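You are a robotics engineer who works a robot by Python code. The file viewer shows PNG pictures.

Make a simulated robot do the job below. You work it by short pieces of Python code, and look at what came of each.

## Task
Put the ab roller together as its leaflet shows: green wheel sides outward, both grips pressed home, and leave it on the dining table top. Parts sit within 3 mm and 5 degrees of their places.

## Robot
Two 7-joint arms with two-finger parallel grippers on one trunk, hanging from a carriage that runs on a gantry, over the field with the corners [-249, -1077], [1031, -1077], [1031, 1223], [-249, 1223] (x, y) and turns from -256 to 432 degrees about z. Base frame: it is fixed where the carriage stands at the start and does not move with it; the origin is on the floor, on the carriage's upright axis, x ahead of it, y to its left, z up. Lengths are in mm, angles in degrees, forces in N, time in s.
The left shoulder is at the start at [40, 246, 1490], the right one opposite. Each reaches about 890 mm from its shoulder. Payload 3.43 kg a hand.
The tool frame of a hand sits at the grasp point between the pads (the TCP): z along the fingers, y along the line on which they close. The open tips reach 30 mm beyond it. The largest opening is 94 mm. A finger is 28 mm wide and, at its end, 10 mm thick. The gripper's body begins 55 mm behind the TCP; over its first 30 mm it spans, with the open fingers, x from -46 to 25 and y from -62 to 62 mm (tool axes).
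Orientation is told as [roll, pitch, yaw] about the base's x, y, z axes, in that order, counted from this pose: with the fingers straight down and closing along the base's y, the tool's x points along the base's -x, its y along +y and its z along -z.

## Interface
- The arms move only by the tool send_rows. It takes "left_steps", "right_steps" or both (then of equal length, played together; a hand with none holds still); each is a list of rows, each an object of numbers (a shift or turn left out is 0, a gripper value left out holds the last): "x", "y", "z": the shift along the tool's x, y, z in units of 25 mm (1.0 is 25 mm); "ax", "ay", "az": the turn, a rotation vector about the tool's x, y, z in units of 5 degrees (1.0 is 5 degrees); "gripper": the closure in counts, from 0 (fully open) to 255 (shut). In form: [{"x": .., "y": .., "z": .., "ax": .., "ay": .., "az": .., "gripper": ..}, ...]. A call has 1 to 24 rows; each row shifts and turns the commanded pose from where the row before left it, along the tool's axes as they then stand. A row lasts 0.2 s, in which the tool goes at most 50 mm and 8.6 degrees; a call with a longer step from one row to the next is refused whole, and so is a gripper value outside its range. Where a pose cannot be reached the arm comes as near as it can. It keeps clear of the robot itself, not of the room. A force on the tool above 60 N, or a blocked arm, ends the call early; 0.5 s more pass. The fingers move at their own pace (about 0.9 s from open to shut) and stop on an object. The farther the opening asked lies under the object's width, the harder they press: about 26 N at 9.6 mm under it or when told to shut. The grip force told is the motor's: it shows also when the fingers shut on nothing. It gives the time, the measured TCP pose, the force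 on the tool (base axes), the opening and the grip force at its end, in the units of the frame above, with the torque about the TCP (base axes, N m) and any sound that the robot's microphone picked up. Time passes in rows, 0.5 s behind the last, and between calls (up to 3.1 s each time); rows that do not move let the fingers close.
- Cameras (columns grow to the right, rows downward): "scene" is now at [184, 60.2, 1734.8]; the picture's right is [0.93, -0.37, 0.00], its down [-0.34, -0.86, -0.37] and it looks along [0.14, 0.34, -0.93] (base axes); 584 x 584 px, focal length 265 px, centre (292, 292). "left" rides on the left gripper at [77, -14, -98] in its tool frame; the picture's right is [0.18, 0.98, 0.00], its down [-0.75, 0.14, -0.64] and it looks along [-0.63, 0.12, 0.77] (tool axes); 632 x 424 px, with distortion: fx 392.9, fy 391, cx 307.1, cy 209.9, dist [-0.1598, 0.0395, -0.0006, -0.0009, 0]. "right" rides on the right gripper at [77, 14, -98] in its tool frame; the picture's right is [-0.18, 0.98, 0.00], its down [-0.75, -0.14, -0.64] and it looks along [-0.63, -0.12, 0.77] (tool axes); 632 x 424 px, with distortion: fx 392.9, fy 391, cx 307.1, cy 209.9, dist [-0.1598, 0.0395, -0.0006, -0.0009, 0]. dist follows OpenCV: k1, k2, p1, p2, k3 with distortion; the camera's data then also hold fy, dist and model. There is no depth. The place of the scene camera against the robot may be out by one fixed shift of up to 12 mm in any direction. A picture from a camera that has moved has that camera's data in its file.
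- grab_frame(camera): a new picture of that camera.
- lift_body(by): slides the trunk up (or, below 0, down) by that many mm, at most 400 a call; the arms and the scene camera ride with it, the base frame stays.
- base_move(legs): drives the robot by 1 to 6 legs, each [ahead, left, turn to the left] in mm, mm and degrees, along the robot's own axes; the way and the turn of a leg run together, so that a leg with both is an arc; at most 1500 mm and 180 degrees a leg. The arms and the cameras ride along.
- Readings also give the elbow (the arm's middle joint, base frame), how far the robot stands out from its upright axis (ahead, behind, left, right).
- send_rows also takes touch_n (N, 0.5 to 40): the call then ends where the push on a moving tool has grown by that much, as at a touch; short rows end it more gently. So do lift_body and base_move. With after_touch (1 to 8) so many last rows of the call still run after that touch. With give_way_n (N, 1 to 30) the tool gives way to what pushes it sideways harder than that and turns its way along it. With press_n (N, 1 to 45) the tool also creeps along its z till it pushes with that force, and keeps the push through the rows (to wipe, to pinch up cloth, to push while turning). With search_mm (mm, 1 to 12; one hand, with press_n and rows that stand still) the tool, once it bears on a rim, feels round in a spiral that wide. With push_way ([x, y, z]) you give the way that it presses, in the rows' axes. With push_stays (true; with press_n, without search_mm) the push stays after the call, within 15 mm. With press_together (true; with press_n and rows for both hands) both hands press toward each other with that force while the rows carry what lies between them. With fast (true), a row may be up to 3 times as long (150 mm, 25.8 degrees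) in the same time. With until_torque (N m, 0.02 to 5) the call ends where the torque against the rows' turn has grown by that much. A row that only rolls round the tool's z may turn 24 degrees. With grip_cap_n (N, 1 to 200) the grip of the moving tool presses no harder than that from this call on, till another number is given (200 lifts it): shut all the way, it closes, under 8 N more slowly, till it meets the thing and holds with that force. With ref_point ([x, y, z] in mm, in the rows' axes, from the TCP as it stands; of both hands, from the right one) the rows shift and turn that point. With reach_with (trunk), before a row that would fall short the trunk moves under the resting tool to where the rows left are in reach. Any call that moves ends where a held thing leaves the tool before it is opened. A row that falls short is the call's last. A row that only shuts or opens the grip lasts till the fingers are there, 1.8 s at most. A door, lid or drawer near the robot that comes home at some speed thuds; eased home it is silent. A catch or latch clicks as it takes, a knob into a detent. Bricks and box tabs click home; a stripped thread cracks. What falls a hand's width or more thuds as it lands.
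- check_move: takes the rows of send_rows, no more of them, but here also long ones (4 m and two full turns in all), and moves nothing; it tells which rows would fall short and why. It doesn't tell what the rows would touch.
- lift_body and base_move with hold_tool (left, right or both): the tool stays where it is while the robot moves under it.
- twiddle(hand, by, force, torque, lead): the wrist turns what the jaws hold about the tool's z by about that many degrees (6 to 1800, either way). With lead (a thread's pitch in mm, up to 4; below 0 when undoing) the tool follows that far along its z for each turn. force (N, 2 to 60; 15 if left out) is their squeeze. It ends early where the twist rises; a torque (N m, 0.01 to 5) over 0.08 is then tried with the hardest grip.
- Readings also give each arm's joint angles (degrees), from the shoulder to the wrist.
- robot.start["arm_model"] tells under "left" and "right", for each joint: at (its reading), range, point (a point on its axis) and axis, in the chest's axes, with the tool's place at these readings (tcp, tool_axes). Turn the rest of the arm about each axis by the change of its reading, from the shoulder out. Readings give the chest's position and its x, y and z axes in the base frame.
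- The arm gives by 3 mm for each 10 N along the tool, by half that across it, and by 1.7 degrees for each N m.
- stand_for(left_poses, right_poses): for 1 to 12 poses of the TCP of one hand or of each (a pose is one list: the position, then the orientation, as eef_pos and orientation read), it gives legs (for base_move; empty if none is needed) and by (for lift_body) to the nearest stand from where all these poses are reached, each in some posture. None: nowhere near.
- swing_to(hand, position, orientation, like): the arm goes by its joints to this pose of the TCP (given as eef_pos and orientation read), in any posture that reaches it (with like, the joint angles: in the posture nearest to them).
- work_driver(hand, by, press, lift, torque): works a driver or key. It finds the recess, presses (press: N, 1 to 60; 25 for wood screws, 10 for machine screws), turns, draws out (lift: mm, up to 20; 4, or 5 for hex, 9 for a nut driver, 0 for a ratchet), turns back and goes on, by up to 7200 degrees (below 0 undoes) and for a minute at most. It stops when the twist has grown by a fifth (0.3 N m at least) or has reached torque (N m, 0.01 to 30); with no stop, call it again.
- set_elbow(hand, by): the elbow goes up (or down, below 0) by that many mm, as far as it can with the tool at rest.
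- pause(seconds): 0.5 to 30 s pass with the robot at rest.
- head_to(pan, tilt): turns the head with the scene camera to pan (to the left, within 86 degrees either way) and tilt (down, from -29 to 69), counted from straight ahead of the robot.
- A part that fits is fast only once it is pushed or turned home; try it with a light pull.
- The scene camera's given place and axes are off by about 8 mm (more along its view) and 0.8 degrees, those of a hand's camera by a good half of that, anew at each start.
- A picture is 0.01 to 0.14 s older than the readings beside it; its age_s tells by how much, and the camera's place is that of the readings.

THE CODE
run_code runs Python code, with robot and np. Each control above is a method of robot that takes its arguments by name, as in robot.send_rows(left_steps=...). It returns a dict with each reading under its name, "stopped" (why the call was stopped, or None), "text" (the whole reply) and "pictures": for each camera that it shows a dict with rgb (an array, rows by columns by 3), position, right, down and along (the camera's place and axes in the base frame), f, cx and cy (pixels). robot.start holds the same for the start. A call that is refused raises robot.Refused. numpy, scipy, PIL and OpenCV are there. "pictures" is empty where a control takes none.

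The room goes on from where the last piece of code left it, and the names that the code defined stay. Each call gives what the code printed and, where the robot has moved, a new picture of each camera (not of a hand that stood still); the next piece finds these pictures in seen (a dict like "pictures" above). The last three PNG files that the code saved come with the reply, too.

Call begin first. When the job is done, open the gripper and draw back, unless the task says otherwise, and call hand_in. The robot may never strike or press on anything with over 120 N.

Request:
begin()

```text
The code runs in /workdir/runs/start0.
time: 0.0
left_eef_pos: [259.9, 294.9, 1026.4]
left_orientation: [0.0, 0.0, -0.1]
left_contact_force: [-0.4, 0.4, 0.1]
left_ft_torque: [-0.03, -0.02, 0.01]
left_finger_gap: 93.8
left_grasp_force: 0.1
left_joint angles: [-28.5, -4.2, 9.1, 129.9, 3.8, -101.1, -13.7]
left_elbow: [-93.7, 226.0, 1179.6]
right_eef_pos: [463.1, 15.3, 1037.0]
right_orientation: [0.0, 0.0, 0.0]
right_contact_force: [-0.3, -0.5, -0.6]
right_ft_torque: [0.02, -0.01, -0.02]
right_finger_gap: 93.7
right_grasp_force: 0.2
right_joint angles: [16.0, -9.8, -30.1, 84.1, -1.0, -102.8, 32.4]
right_elbow: [155.1, -171.4, 1178.7]
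trunk travel left (down, up): [-723.0, 58.0]
robot x, y, heading: [4.9, 2.3, 0.2]
stands out: [516.0, 162.0, 356.0, 312.0]
chest position: [0.1, -0.3, 1489.2]
chest axes: [[1.0, 0.0, 0.0], [0.0, 1.0, 0.0], [0.0, 0.0, 1.0]]
head pan, tilt: [68.3, 68.3]
at 0 s; pictures: scene, right, left
```

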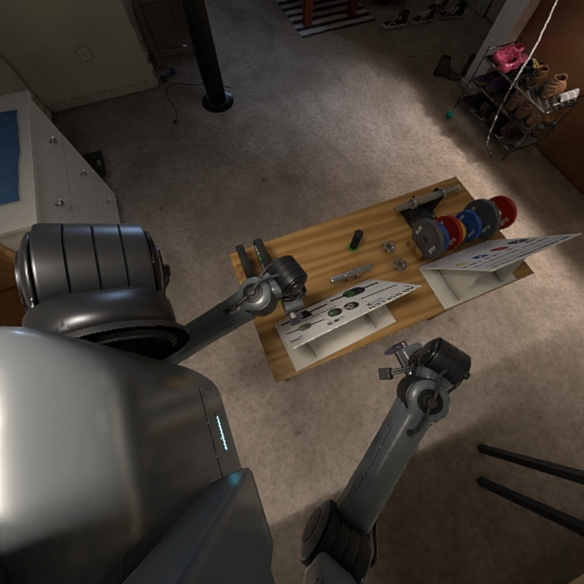

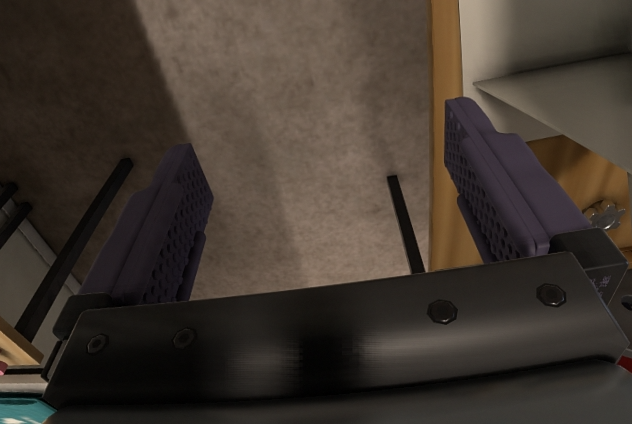

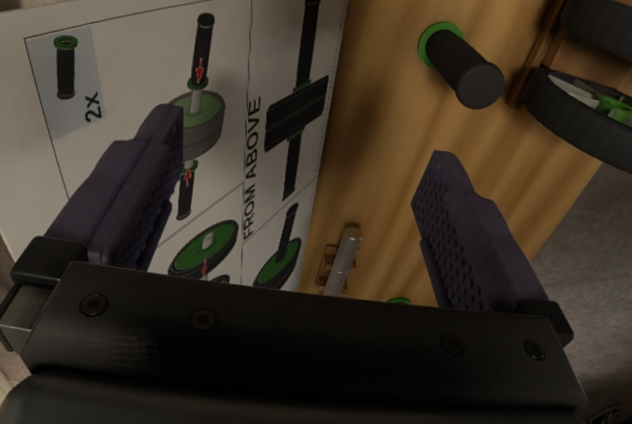

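```python
import numpy as np, cv2, json
from PIL import Image
print(robot.start.keys())
for k,v in robot.start.items():
    if k not in('pictures','text'): print(k, v)
P=robot.start['pictures']
for c in P:
    print(c,{k:v for k,v in P[c].items() if k!='rgb'})
im=P['scene']['rgb']
Image.fromarray(im[160:400,210:584]).resize((374*4,240*4),Image.LANCZOS).save('s.png')
Image.fromarray(P['left']['rgb']).resize((632*2,424*2),Image.LANCZOS).save('l.png')
```

```text
dict_keys(['stopped', 'text', 'time', 'left_eef_pos', 'left_orientation', 'left_contact_force', 'left_ft_torque', 'left_finger_gap', 'left_grasp_force', 'left_joint angles', 'left_elbow', 'right_eef_pos', 'right_orientation', 'right_contact_force', 'right_ft_torque', 'right_finger_gap', 'right_grasp_force', 'right_joint angles', 'right_elbow', 'trunk travel left (down, up)', 'robot x, y, heading', 'stands out', 'chest position', 'chest axes', 'head pan, tilt', 'pictures', 'arm_model'])
stopped None
time 0.0
left_eef_pos [259.9, 294.9, 1026.4]
left_orientation [0.0, 0.0, -0.1]
left_contact_force [-0.4, 0.4, 0.1]
left_ft_torque [-0.03, -0.02, 0.01]
left_finger_gap 93.8
left_grasp_force 0.1
left_joint angles [-28.5, -4.2, 9.1, 129.9, 3.8, -101.1, -13.7]
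left_elbow [-93.7, 226.0, 1179.6]
right_eef_pos [463.1, 15.3, 1037.0]
right_orientation [0.0, 0.0, 0.0]
right_contact_force [-0.3, -0.5, -0.6]
right_ft_torque [0.02, -0.01, -0.02]
right_finger_gap 93.7
right_grasp_force 0.2
right_joint angles [16.0, -9.8, -30.1, 84.1, -1.0, -102.8, 32.4]
right_elbow [155.1, -171.4, 1178.7]
trunk travel left (down, up) [-723.0, 58.0]
robot x, y, heading [4.9, 2.3, 0.2]
stands out [516.0, 162.0, 356.0, 312.0]
chest position [0.1, -0.3, 1489.2]
chest axes [[1.0, 0.0, 0.0], [0.0, 1.0, 0.0], [0.0, 0.0, 1.0]]
head pan, tilt [68.3, 68.3]
arm_model {'left': {'at': [-28.49, -4.15, 9.11, 129.86, 3.77, -101.12, -13.67], 'range': [[-66.0, 170.0], [-23.0, 147.0], [-147.0, 147.0], [2.0, 144.0], [-84.0, 84.0], [-115.0, 115.0], [-172.0, 172.0]], 'point': [[40.0, 173.2, 0.0], [40.0, 246.2, 0.0], [-8.4, 238.8, -89.1], [-94.2, 226.6, -312.0], [185.3, 275.5, -288.2], [259.8, 293.6, -273.1], [259.8, 293.6, -328.1]], 'axis': [[0.0, -1.0, 0.0], [0.8789, 0.0, -0.477], [0.4758, 0.0724, 0.8766], [0.1732, -0.9848, -0.0127], [-0.1874, -0.0456, 0.9812], [0.2364, -0.9717, 0.0], [0.0, 0.0, 1.0]], 'slides': [False, False, False, False, False, False, False], 'tcp': [259.8, 293.6, -463.1], 'tool_axes': [[-1.0, 0.0, 0.0], [0.0, 1.0, 0.0], [0.0, 0.0, -1.0]]}, 'right': {'at': [16.02, -9.83, -30.07, 84.09, -0.96, -102.82, 32.43], 'range': [[-66.0, 170.0], [-23.0, 147.0], [-147.0, 147.0], [2.0, 144.0], [-84.0, 84.0], [-115.0, 115.0], [-172.0, 172.0]], 'point': [[40.0, -173.2, 0.0], [40.0, -246.2, 0.0], [67.6, -228.8, -96.2], [157.4, -172.9, -310.8], [398.7, -25.2, -278.5], [463.0, 15.7, -261.2], [463.0, 15.7, -316.2]], 'axis': [[0.0, -1.0, 0.0], [-0.9612, 0.0, -0.276], [0.272, 0.1708, -0.947], [0.5224, -0.8527, -0.0037], [0.1872, 0.119, -0.9751], [0.5363, -0.8441, 0.0], [0.0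, 0.0, -1.0]], 'slides': [False, False, False, False, False, False, False], 'tcp': [463.0, 15.7, -451.2], 'tool_axes': [[-1.0, 0.0001, 0.0], [0.0001, 1.0, 0.0], [0.0, 0.0, -1.0]]}}
scene {'position': array([ 184. ,   60.2, 1734.8]), 'right': array([ 0.9288, -0.3706,  0.    ]), 'down': array([-0.3442, -0.8628, -0.3701]), 'along': array([ 0.1372,  0.3438, -0.929 ]), 'f': 264.8, 'cx': 292.0, 'cy': 292.0, 'age_s': 0.028}
right {'position': array([ 385.8,   30.3, 1137.5]), 'right': array([ 0.1825,  0.9832, -0.0013]), 'down': array([ 0.7531, -0.139 ,  0.6431]), 'along': array([ 0.6321, -0.1183, -0.7658]), 'f': 392.9, 'cx': 307.1, 'cy': 209.9, 'fy': 391.0, 'dist': array([-0.1598,  0.0395, -0.0006, -0.0009,  0.    ]), 'model': 'radial', 'age_s': 0.035}
left {'position': array([ 183.4,  279. , 1126.5]), 'right': array([-1.832e-01,  9.831e-01, -9.000e-04]), 'down': array([0.7532, 0.1409, 0.6425]), 'along': array([ 0.6317,  0.1171, -0.7663]), 'f': 392.9, 'cx': 307.1, 'cy': 209.9, 'fy': 391.0, 'dist': array([-0.1598,  0.0395, -0.0006, -0.0009,  0.    ]), 'model': 'radial', 'age_s': 0.035}
at 0 s; pictures: s.png, l.png
```

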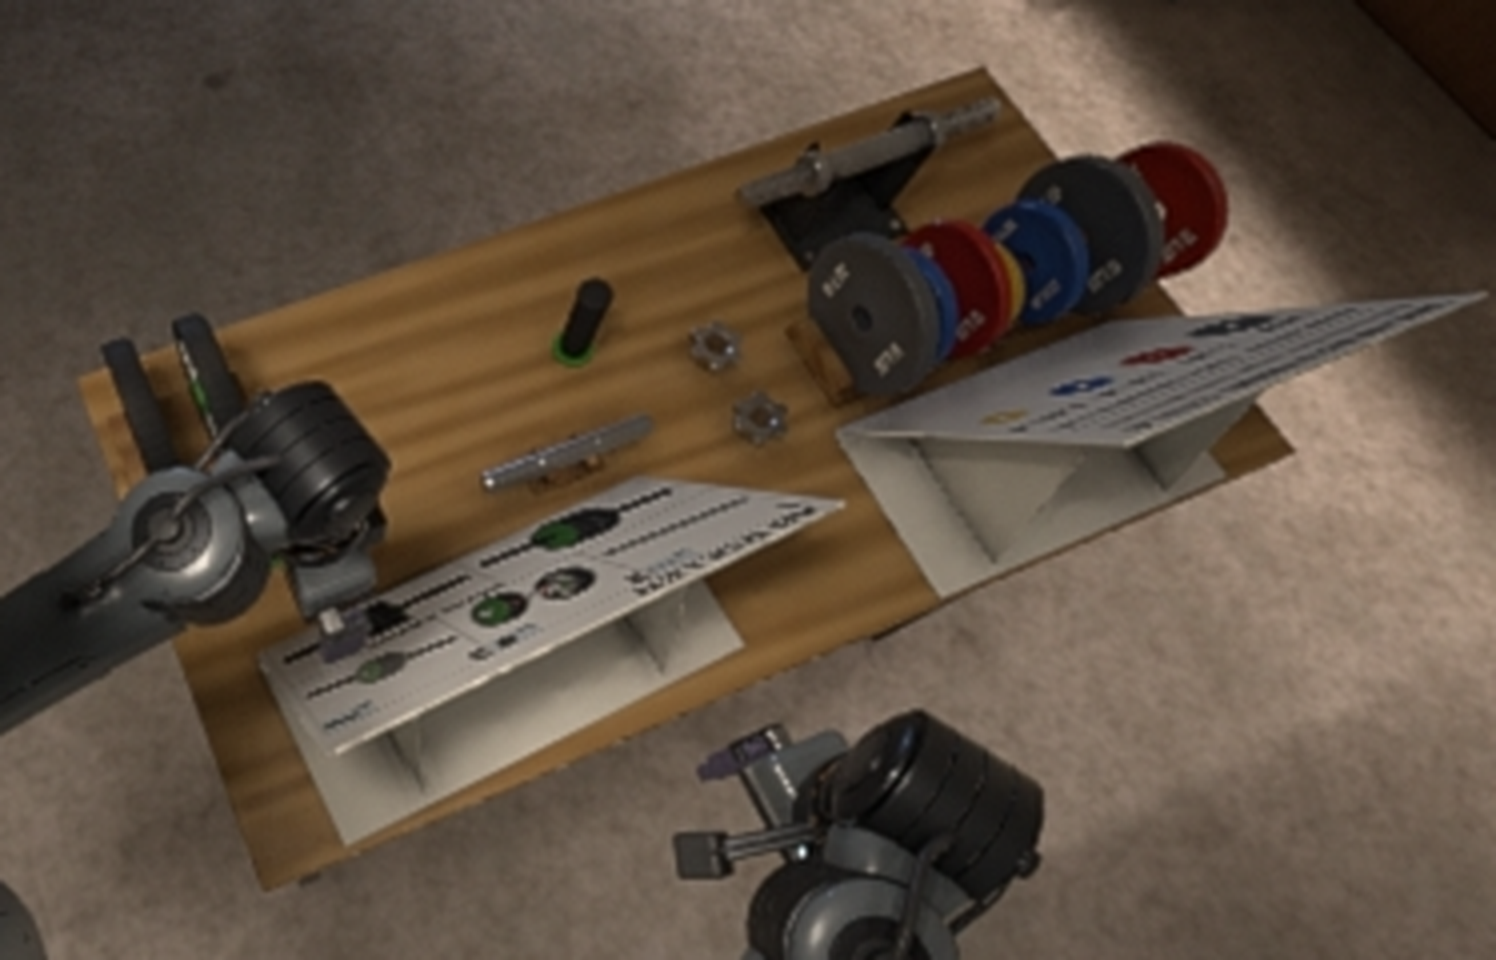

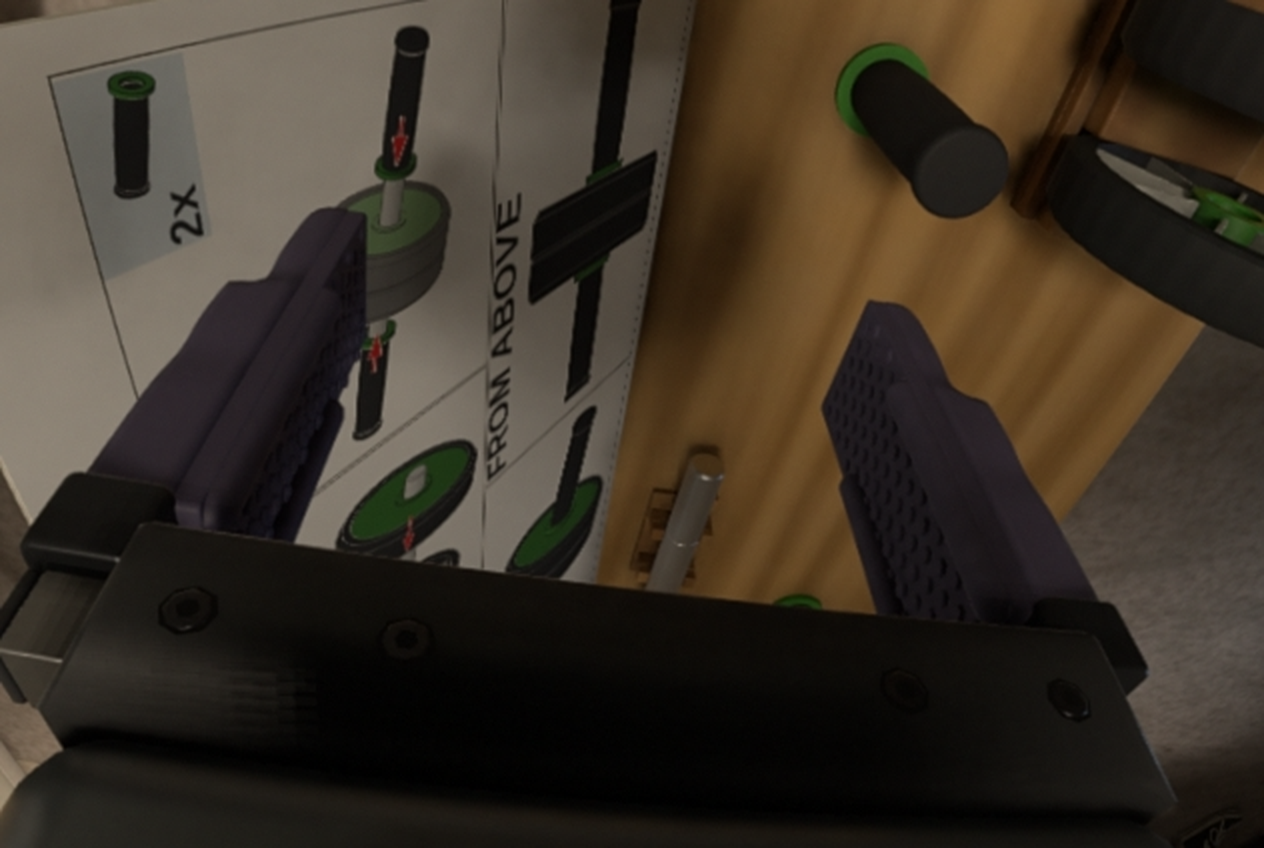

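```python
from scipy.spatial.transform import Rotation as Rot
R0=np.diag([-1.,1,-1])
def ori2R(o): return Rot.from_euler('xyz',o,degrees=True).as_matrix()@R0
def R2ori(R): return Rot.from_matrix(R@R0.T).as_euler('xyz',degrees=True)
def camK(p):
    K=np.array([[p['f'],0,p['cx']],[0,p.get('fy',p['f']),p['cy']],[0,0,1.]])
    D=np.array(p.get('dist',np.zeros(5)),float)
    R=np.array([p['right'],p['down'],p['along']],float).T
    return K,D,R,np.array(p['position'],float)
def ray(p,u,v):
    K,D,R,t=camK(p)
    n=cv2.undistortPointsIter(np.array([[[u,v]]],float),K,D,None,None,(3,50,1e-9))[0,0]
    d=R@np.array([n[0],n[1],1]); return t,d/np.linalg.norm(d)
def proj(p,X):
    K,D,R,t=camK(p); X=np.atleast_2d(np.array(X,float))
    Xc=(X-t)@R
    return cv2.projectPoints(Xc,np.zeros(3),np.zeros(3),K,D)[0][:,0]
def onplane(p,u,v,val,ax=2):
    t,d=ray(p,u,v); return t+d*(val-t[ax])/d[ax]
def tri(*obs):
    A=np.zeros((3,3));b=np.zeros(3);rs=[]
    for p,u,v in obs:
        t,d=ray(p,u,v);M=np.eye(3)-np.outer(d,d);A+=M;b+=M@t;rs.append((M,t))
    X=np.linalg.solve(A,b); return X.round(1),[round(float(np.linalg.norm(M@(X-t))),1) for M,t in rs]
np.set_printoptions(suppress=True,precision=2,linewidth=160)
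S0=P['scene'];L0=P['left']
def sp(u,v): return (210+u/4-0.375,160+v/4-0.375)
print('axle end',tri((S0,*sp(490,481)),(L0,353,232)))
print('leaflet bottom', [onplane(S0,*sp(*q),750).round() for q in [(260,660),(633,478)]])
print('table',[onplane(S0,*sp(*q),750).round() for q in [(80,378),(985,68),(1294,452),(266,890)]])
print('grip2',onplane(S0,*sp(574,348),750),onplane(L0,400,305,750))
print('grip1',onplane(L0,442,46,750))
print(robot.start['text'])
```

```text
axle end (array([488.4, 395.3, 787.3]), [4.5, 4.5])
leaflet bottom [array([218., 325., 750.]), array([638., 362., 750.])]
table [array([148., 684., 750.]), array([1290.,  689.,  750.]), array([1285.,  136.,  750.]), array([151., 128., 750.])]
grip2 [651.13 522.23 750.  ] [663.61 520.35 750.  ]
grip1 [267.43 426.06 750.  ]
time: 0.0
left_eef_pos: [259.9, 294.9, 1026.4]
left_orientation: [0.0, 0.0, -0.1]
left_contact_force: [-0.4, 0.4, 0.1]
left_ft_torque: [-0.03, -0.02, 0.01]
left_finger_gap: 93.8
left_grasp_force: 0.1
left_joint angles: [-28.5, -4.2, 9.1, 129.9, 3.8, -101.1, -13.7]
left_elbow: [-93.7, 226.0, 1179.6]
right_eef_pos: [463.1, 15.3, 1037.0]
right_orientation: [0.0, 0.0, 0.0]
right_contact_force: [-0.3, -0.5, -0.6]
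right_ft_torque: [0.02, -0.01, -0.02]
right_finger_gap: 93.7
right_grasp_force: 0.2
right_joint angles: [16.0, -9.8, -30.1, 84.1, -1.0, -102.8, 32.4]
right_elbow: [155.1, -171.4, 1178.7]
trunk travel left (down, up): [-723.0, 58.0]
robot x, y, heading: [4.9, 2.3, 0.2]
stands out: [516.0, 162.0, 356.0, 312.0]
chest position: [0.1, -0.3, 1489.2]
chest axes: [[1.0, 0.0, 0.0], [0.0, 1.0, 0.0], [0.0, 0.0, 1.0]]
head pan, tilt: [68.3, 68.3]
at 0 s; pictures: none, as the robot has not moved
```

```python
for z in (900,950,1000,1050):
    a,b=[onplane(S0,*sp(*q),z) for q in [(335,750),(845,503)]];print(z,a,b,np.linalg.norm(a-b))
for z in (950,1000,1050,1100):
    a,b=[onplane(S0,*sp(*q),z) for q in [(1128,445),(1487,295)]];print(z,a,b,np.linalg.norm(a-b))
print('pole',onplane(S0,218,102,0))
print('cab',onplane(S0,120,220,0),onplane(S0,28,92,800))
ST={}
def upd(r):
    for k,v in r.items():
        if k not in('pictures','text'): ST[k]=v
    return r
upd(robot.start)
r=upd(robot.send_rows(left_steps=[{'z':-1.2}]*4,right_steps=[{'z':-1.2}]*4))
print(r['text'])
ims=[]
for pan,tilt in [(85,35),(0,45),(-70,45)]:
    robot.head_to(pan=pan,tilt=tilt)
    g=robot.grab_frame(camera='scene'); ims.append(g['pictures']['scene']['rgb'])
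Image.fromarray(np.hstack(ims)).save('a.png')
robot.head_to(pan=75,tilt=60)
```

```text
900 [242.39 194.84 900.  ] [726.63 228.13 900.  ] 485.3867800192198
950 [238.89 186.78 950.  ] [694.13 218.07 950.  ] 456.3147400084855
1000 [ 235.4   178.71 1000.  ] [ 661.63  208.02 1000.  ] 427.2426999977513
1050 [ 231.9   170.65 1050.  ] [ 629.13  197.96 1050.  ] 398.17065998701713
950 [938.59 176.46 950.  ] [1322.11  180.48  950.  ] 383.5368986787
1000 [ 890.52  169.05 1000.  ] [1249.6   172.82 1000.  ] 359.10157129091357
1050 [ 842.44  161.65 1050.  ] [1177.09  165.16 1050.  ] 334.6662439031268
1100 [ 794.37  154.24 1100.  ] [1104.58  157.49 1100.  ] 310.23091651534025
pole [ 509.84 2848.78    0.  ]
cab [-596.12 1775.63    0.  ] [-577.15 2024.8   800.  ]
time: 0.8
left_eef_pos: [261.4, 294.5, 1030.6]
left_orientation: [0.0, 0.0, -0.1]
left_contact_force: [0.7, 0.1, 0.3]
left_ft_torque: [-0.02, 0.02, 0.02]
left_finger_gap: 93.8
left_grasp_force: 0.1
left_joint angles: [-28.4, -4.1, 9.1, 130.4, 3.8, -101.8, -13.6]
left_elbow: [-93.7, 226.0, 1179.6]
left hand out of reach, approached as far as the arm can: row 1 (row 1: the arm would meet the robot's body; short by 27.0 mm and 0.0 degrees)
right_eef_pos: [461.3, 15.8, 1068.5]
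right_orientation: [0.0, 0.0, 0.0]
right_contact_force: [-0.3, -0.1, -0.2]
right_ft_torque: [-0.03, 0.01, 0.04]
right_finger_gap: 93.7
right_grasp_force: 0.0
right_joint angles: [16.6, -10.2, -30.0, 87.9, -0.8, -107.3, 32.3]
right_elbow: [160.6, -173.5, 1180.1]
left joints allow a turn about the tool's z of: [60.0, -210.0]
right joints allow a turn about the tool's z of: [180.0, 0.0]
trunk travel left (down, up): [-723.0, 58.0]
robot x, y, heading: [4.9, 2.3, 0.2]
stands out: [515.0, 162.0, 356.0, 313.0]
chest position: [0.1, -0.3, 1489.2]
chest axes: [[1.0, 0.0, 0.0], [0.0, 1.0, 0.0], [0.0, 0.0, 1.0]]
head pan, tilt: [68.3, 68.3]
at 9 s; pictures: scene, right, left, a.png
```

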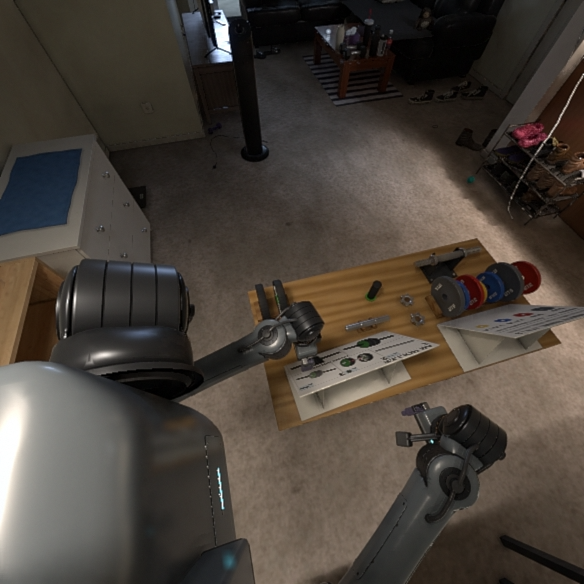

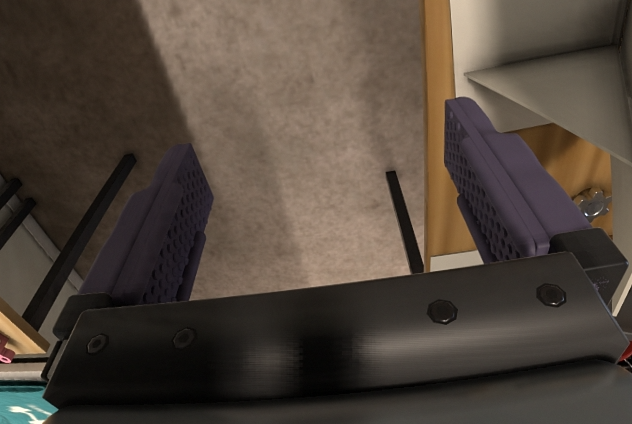

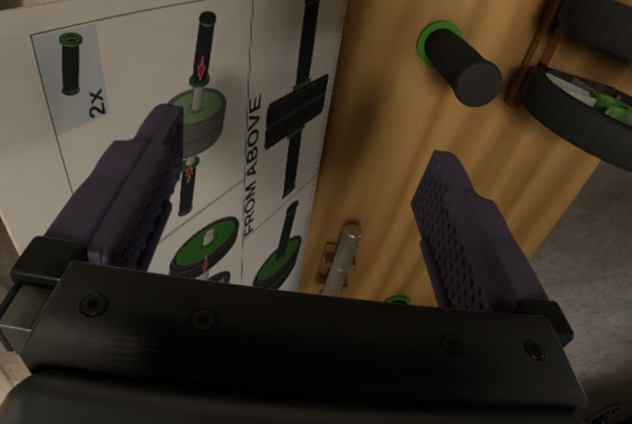

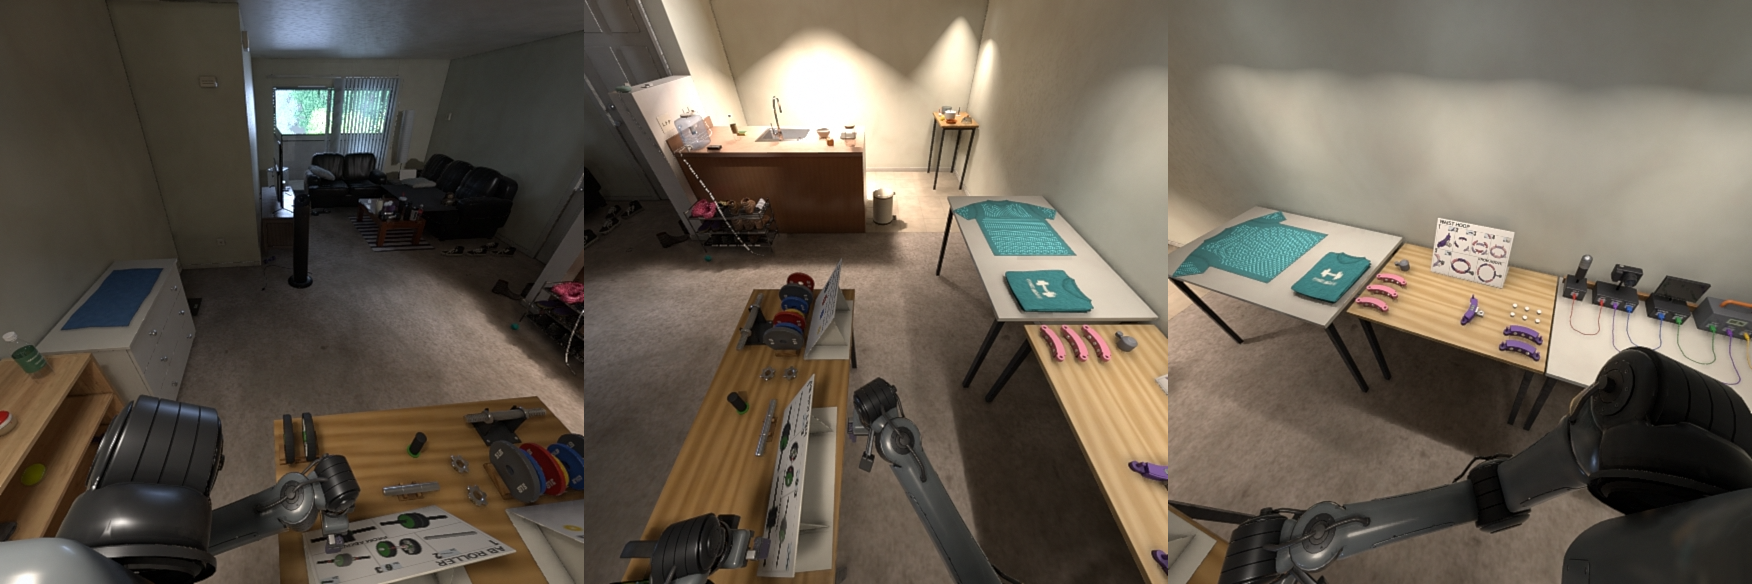

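```python
S=seen['scene']
print('shelf',[onplane(S,36,258,z).round() for z in (750,900,1000)],[onplane(S,14,362,z).round() for z in (750,900,1000)])
r=upd(robot.lift_body(by=55));print(r['stopped'],r['chest position'])
r=upd(robot.base_move(legs=[[-150,0,0],[0,0,-90]]));print(r['text'])
robot.head_to(pan=-85,tilt=50)
g=robot.grab_frame(camera='scene'); a=g['pictures']['scene']
robot.head_to(pan=85,tilt=55)
Image.fromarray(a['rgb']).save('a.png');Sa=a
```

```text
shelf [array([-781., 1123.,  750.]), array([-636.,  965.,  900.]), array([-540.,  860., 1000.])] [array([-760.,  610.,  750.]), array([-618.,  530.,  900.]), array([-524.,  476., 1000.])]
the arm was blocked (arm near the robot's body); the commanded pose is now the measured one [0.0, 0.0, 1505.8]
time: 24.0
left_eef_pos: [149.2, -255.3, 1045.2]
left_orientation: [0.0, 0.0, -89.0]
left_contact_force: [1.1, 0.8, -0.3]
left_ft_torque: [0.0, -0.03, -0.02]
left_finger_gap: 93.8
left_grasp_force: 0.1
left_joint angles: [-28.5, -4.0, 9.0, 130.2, 3.8, -101.6, -13.5]
left_elbow: [77.0, 97.7, 1192.7]
right_eef_pos: [-125.2, -461.6, 1082.7]
right_orientation: [0.0, 0.0, -88.9]
right_contact_force: [-0.7, -0.9, -0.3]
right_ft_torque: [0.02, -0.05, -0.04]
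right_finger_gap: 93.7
right_grasp_force: 0.1
right_joint angles: [16.9, -9.4, -31.8, 87.8, 4.4, -107.1, 28.8]
right_elbow: [-319.0, -164.1, 1197.4]
trunk travel left (down, up): [-739.0, 42.0]
robot x, y, heading: [-150.3, 0.6, -88.8]
stands out: [514.0, 162.0, 355.0, 312.0]
chest position: [-148.5, -0.1, 1506.4]
chest axes: [[0.0185, -0.9998, 0.0001], [0.9998, 0.0185, -0.0003], [0.0003, 0.0001, 1.0]]
head pan, tilt: [74.9, 59.9]
stops so far: 1
at 30 s; pictures: scene, right, left, a.png
```

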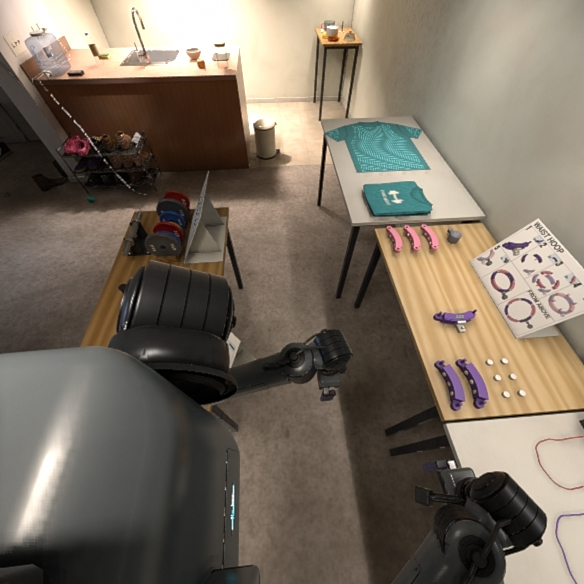

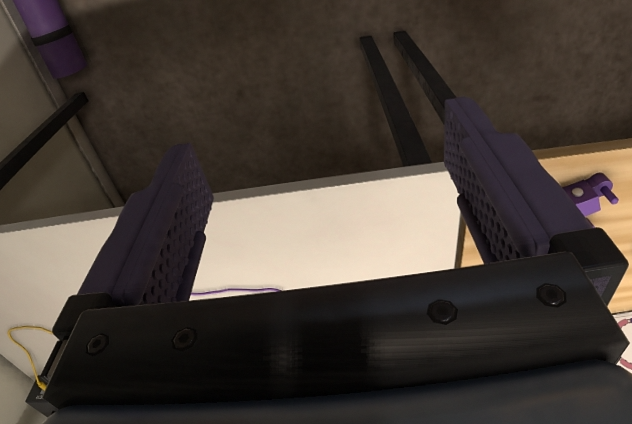

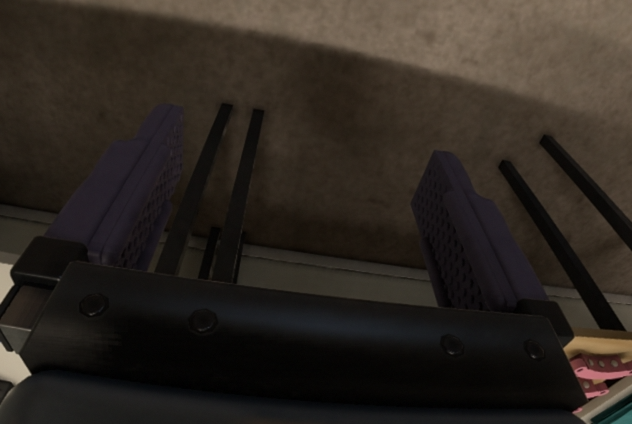

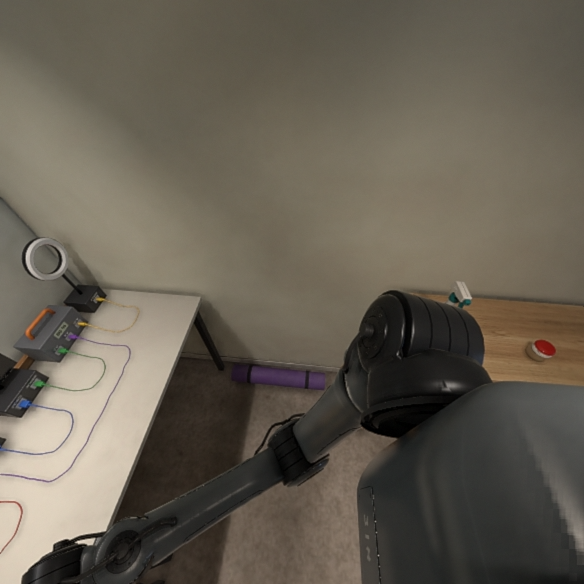

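```python
def pose(h): return np.array(ST[h+'_eef_pos'],float),ori2R(ST[h+'_orientation'])
def mkrows(p0,R0_,p1,R1,step=25,astep=6,n=None,grip=None):
    rv=Rot.from_matrix(R0_.T@R1).as_rotvec()
    if n is None: n=max(1,int(np.ceil(max(np.linalg.norm(p1-p0)/step,np.degrees(np.linalg.norm(rv))/astep))))
    rows=[]
    for i in range(n):
        Ri=R0_@Rot.from_rotvec(rv*i/n).as_matrix()
        d=Ri.T@((p1-p0)/n)/25; a=np.degrees(rv/n)/5
        row=dict(x=float(d[0]),y=float(d[1]),z=float(d[2]),ax=float(a[0]),ay=float(a[1]),az=float(a[2]))
        if grip is not None: row['gripper']=grip
        rows.append(row)
    return rows
def brief(r,hs=('left','right')):
    for h in hs:
        print(h,r[h+'_eef_pos'],r[h+'_orientation'],'F',r[h+'_contact_force'],'T',r[h+'_ft_torque'],'gap',r[h+'_finger_gap'],r[h+'_grasp_force'],'q',r[h+'_joint angles'])
    ex=[l for l in r['text'].split('\n') if not any(l.startswith(k) for k in('time','left_','right_','trunk travel','robot x','stands out','chest','head pan','left joints','right joints','stops so far'))]
    if r['stopped'] or ex: print('  !!',r['stopped'],ex)
def go(left=None,right=None,step=25,astep=6,check=False,quiet=False,**kw):
    T={h:t for h,t in(('left',left),('right',right)) if t is not None}
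    n=1;S={}
    for h,t in T.items():
        p0,Ra=pose(h); p1=p0 if t[0] is None else np.array(t[0],float); R1=Ra if t[1] is None else t[1]
        S[h]=(p0,Ra,p1,R1); n=max(n,len(mkrows(p0,Ra,p1,R1,step,astep)))
    rows={h:mkrows(*S[h],n=(min(n,24) if check else n)) for h in T}
    if check:
        r=robot.check_move(**{h+'_steps':rows[h] for h in T}); print(r['text']); return r
    for i in range(0,n,24):
        r=upd(robot.send_rows(**{h+'_steps':rows[h][i:i+24] for h in T},**kw))
        if r['stopped'] or 'out of reach' in r['text']: break
    if not quiet: brief(r,T.keys())
    return r
def rel(h,d,**kw):
    p,R=pose(h); d=R.T@np.array(d,float); step=kw.pop('step',25)
    n=max(1,int(np.ceil(np.linalg.norm(d)/step))); d=d/n/25
    r=upd(robot.send_rows(**{h+'_steps':[dict(x=float(d[0]),y=float(d[1]),z=float(d[2]))]*n},**kw)); brief(r,[h]); return r
def pic(c):
    return robot.grab_frame(camera=c)['pictures'][c]
def save(p,name,box=None,k=2,gam=1.0):
    im=p['rgb'] if isinstance(p,dict) else p
    if box: im=im[box[1]:box[3],box[0]:box[2]]
    im=(255*(im/255.)**gam).astype(np.uint8)
    Image.fromarray(im).resize((int(im.shape[1]*k),int(im.shape[0]*k)),Image.LANCZOS).save(name)
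# own arm model
AM=robot.start['arm_model']
def fk(h,q):
    m=AM[h];T=np.eye(4);pts=[]
    for i in range(7):
        R=Rot.from_rotvec(np.array(m['axis'][i])/np.linalg.norm(m['axis'][i])*np.radians(q[i]-m['at'][i])).as_matrix();p=np.array(m['point'][i])
        pts.append(T[:3,:3]@p+T[:3,3])
        Ti=np.eye(4);Ti[:3,:3]=R;Ti[:3,3]=p-R@p;T=T@Ti
    return T[:3,:3]@np.array(m['tcp'])+T[:3,3],T[:3,:3]@np.array(m['tool_axes']).T,np.array(pts)
go(left=([100,-380,1075],ori2R([0,0,-90])),right=([-290,-400,1080],ori2R([0,0,-90])),check=True)
```

```text
left hand would fall short: row 1, 2, 3, 4, 5, 6, 7, 8 (row 1: the arm would meet the robot's body; short by 14.0 mm and 0.0 degrees; another posture of the arm reaches the last pose; with reach_with the robot looks for a place from which the rows are in reach)
right hand would fall short: row 7 (row 7: the arm would meet the robot's body; short by 22.0 mm and 0.0 degrees; another posture of the arm reaches the last pose; with reach_with the robot looks for a place from which the rows are in reach)
at 30 s; pictures: scene
```

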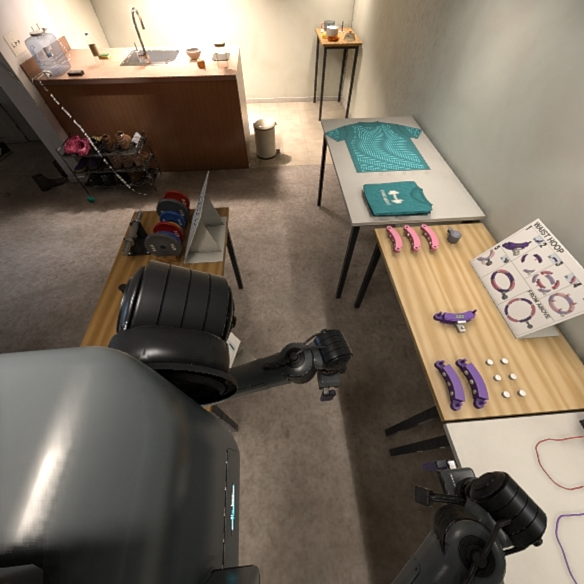

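```python
def Rf(yaw=-90,pitch=0,roll=0): return ori2R([roll,pitch,yaw])
go(left=([130,-380,1040],Rf()),check=True)
go(left=([130,-420,1100],Rf(pitch=-30)),check=True)
go(right=([-330,-440,1110],Rf(pitch=-30)),check=True)
```

```text
left hand would fall short: row 1, 2, 3, 4, 5, 6 (row 1: the arm would meet the robot's body; short by 17.0 mm and 0.0 degrees; another posture of the arm reaches the last pose; with reach_with the robot looks for a place from which the rows are in reach)
every row is in reach
every row is in reach
at 30 s; pictures: scene
```

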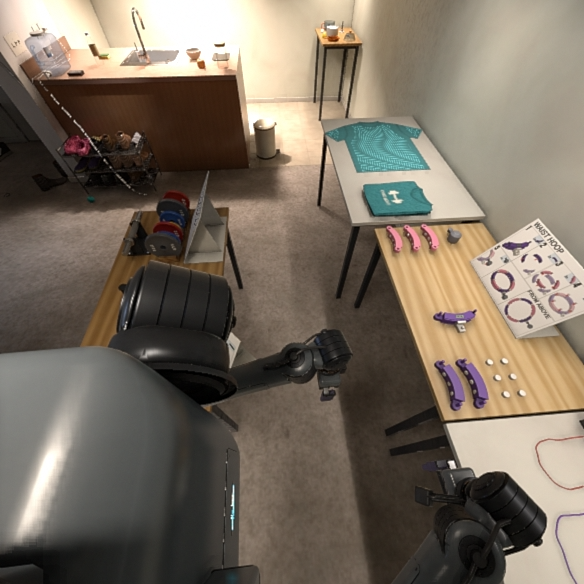

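```python
go(left=([100,-430,1130],Rf(pitch=-35)),right=([-340,-450,1130],Rf(pitch=-35)))
r=upd(robot.lift_body(by=30));print(r['stopped'],r['chest position'],r['stands out'],r['left_elbow'],r['right_elbow'])
r=upd(robot.base_move(legs=[[0,30,-1.2],[-1100,0,0]]));print(r['text'])
robot.head_to(pan=40,tilt=60)
```

```text
left [101.0, -428.6, 1128.6] [0.0, -34.8, -89.6] F [0.8, -0.1, -0.2] T [0.02, 0.0, 0.0] gap 93.8 0.0 q [-15.2, -0.6, -1.3, 128.4, 4.6, -78.5, -4.6]
right [-340.1, -451.3, 1130.9] [0.0, -34.8, -90.0] F [1.0, -0.7, -0.4] T [0.05, 0.01, -0.01] gap 93.7 0.2 q [-8.6, 17.3, -17.3, 126.1, 3.2, -80.3, 22.0]
None [-148.4, -0.4, 1533.5] [476.0, 94.0, 304.0, 409.0] [91.4, 21.7, 1198.7] [-486.6, -29.0, 1206.2]
time: 39.2
left_eef_pos: [125.7, 680.5, 1157.8]
left_orientation: [-0.2, -34.8, -90.9]
left_contact_force: [-0.9, -0.1, -0.3]
left_ft_torque: [0.03, 0.01, -0.01]
left_finger_gap: 93.8
left_grasp_force: 0.0
left_joint angles: [-15.0, -0.6, -1.2, 128.7, 4.3, -78.9, -4.4]
left_elbow: [128.0, 1131.4, 1198.1]
right_eef_pos: [-317.6, 667.8, 1159.2]
right_orientation: [-0.1, -34.8, -91.2]
right_contact_force: [0.0, 0.8, 0.1]
right_ft_torque: [0.02, 0.01, 0.0]
right_finger_gap: 93.7
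right_grasp_force: 0.1
right_joint angles: [-8.4, 17.3, -16.6, 126.3, -0.5, -80.8, 25.1]
right_elbow: [-453.6, 1088.9, 1206.9]
trunk travel left (down, up): [-767.0, 14.0]
robot x, y, heading: [-118.3, 1115.0, -89.9]
stands out: [476.0, 94.0, 304.0, 408.0]
chest position: [-115.2, 1113.2, 1534.2]
chest axes: [[-0.0025, -1.0, 0.0003], [1.0, -0.0025, 0.0], [0.0, 0.0003, 1.0]]
head pan, tilt: [85.0, 54.9]
stops so far: 1
at 41 s; pictures: scene, right, left
```

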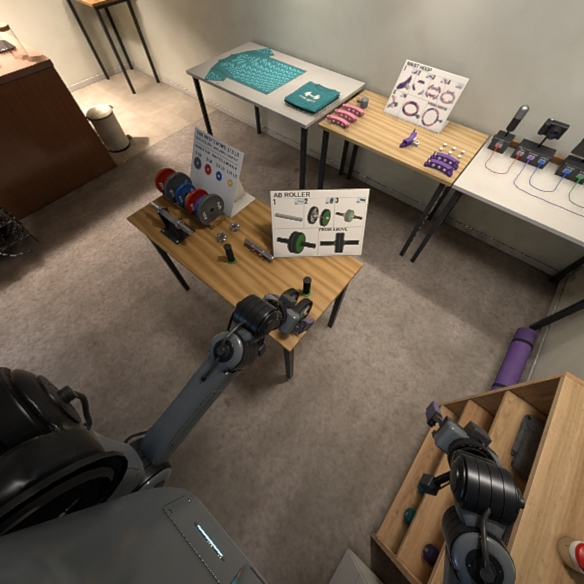

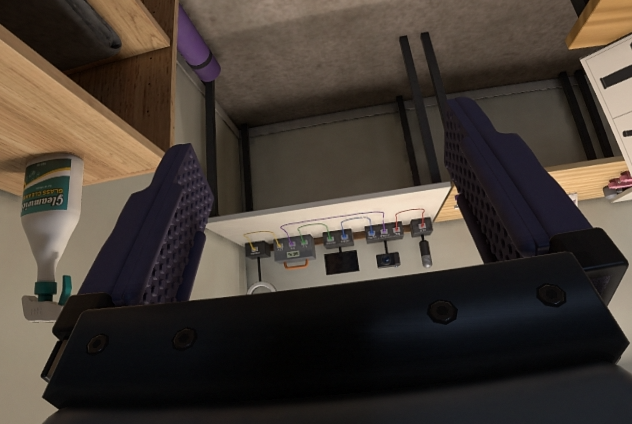

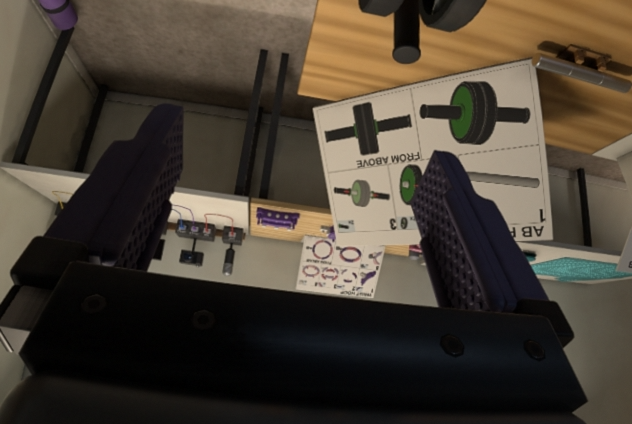

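```python
r=upd(robot.base_move(legs=[[0,520,0]]));brief(r);print(r['robot x, y, heading'])
robot.head_to(pan=0,tilt=50)
S1=pic('scene');L1=pic('left');R1=pic('right')
save(S1,'a.png',(170,150,430,410),5)
```

```text
left [653.8, 683.2, 1157.9] [-0.1, -34.7, -90.4] F [0.2, 0.0, 0.0] T [-0.01, 0.0, 0.01] gap 93.8 0.0 q [-15.0, -0.6, -1.2, 128.7, 4.2, -78.9, -4.5]
right [213.1, 667.0, 1158.9] [-0.2, -34.7, -90.7] F [-0.4, 0.0, -0.3] T [-0.01, 0.0, 0.0] gap 93.7 0.0 q [-8.3, 17.3, -16.6, 126.3, -0.5, -80.8, 25.1]
[409.1, 1115.6, -89.8]
at 45 s; pictures: scene, right, left, a.png
```

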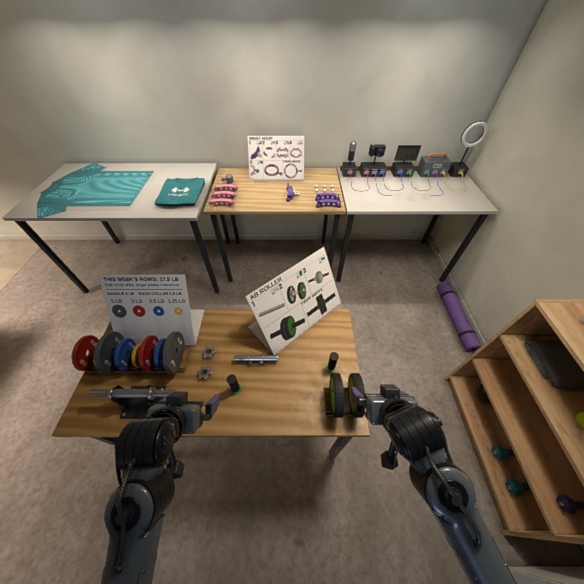

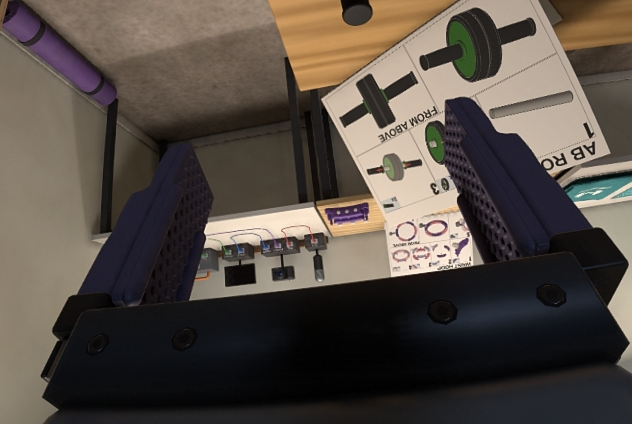

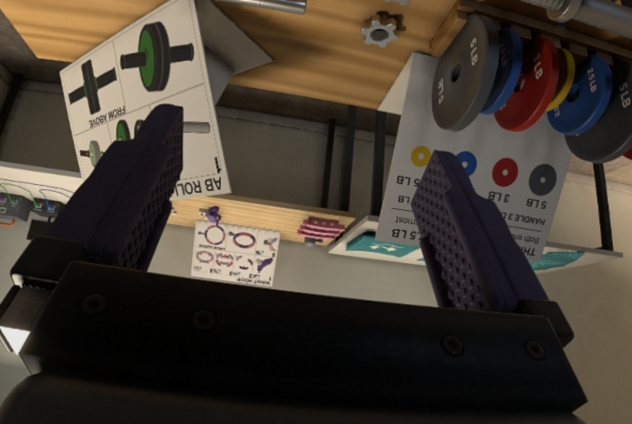

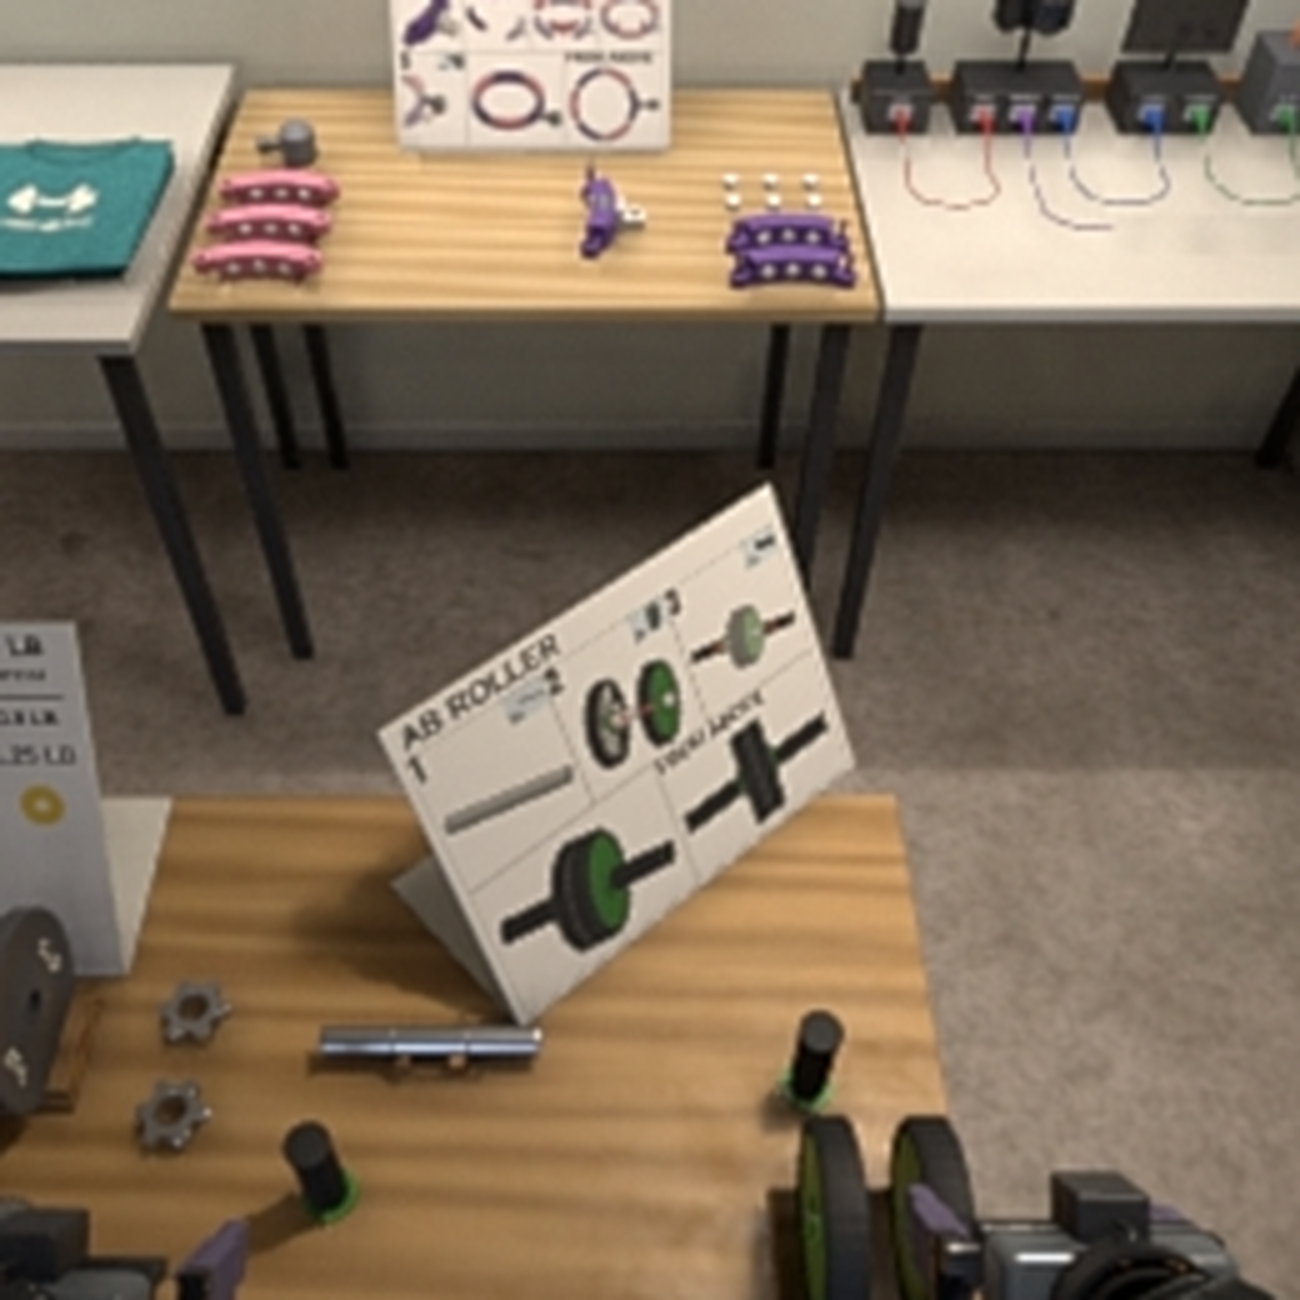

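```python
def z5(u,v): return (170+u/5-0.4,150+v/5-0.4)
for nm,s,rr,ll in [('bottom right(-x)',z5(858,765),(321,112),(60,70)),('top left(+x)',z5(378,730),(610,154),(231,193)),('top right',z5(768,482),None,None),('bottom left',z5(527,1022),None,None)]:
    if rr: print(nm,tri((S1,*s),(R1,*rr),(L1,*ll)))
    print(nm,onplane(S1,*s,750),onplane(S1,*s,1010))
print('table',[onplane(S1,*q,750).round() for q in [(349,309),(369,433),(53,434)]])
save(S0,'a.png',(260,260,440,390),8)
save(R1,'b.png',None,2)
save(L1,'c.png',None,2)
```

```text
bottom right(-x) (array([178.2,  76.6, 781.1]), [2.8, 12.8, 15.3])
bottom right(-x) [169.94  49.12 750.  ] [ 229.72  250.07 1010.  ]
top left(+x) (array([ 594.1,  245. , 1031.2]), [8.2, 9.0, 3.8])
top left(+x) [657.44   6.72 750.  ] [ 596.93  218.13 1010.  ]
top right [ 230.1  -384.35  750.  ] [ 275.03  -76.45 1010.  ]
bottom left [489.1  332.52 750.  ] [ 470.12  463.54 1010.  ]
table [array([136.,  89., 750.]), array([137., 640., 750.]), array([1270.,  650.,  750.])]
at 45 s; pictures: a.png, b.png, c.png
```

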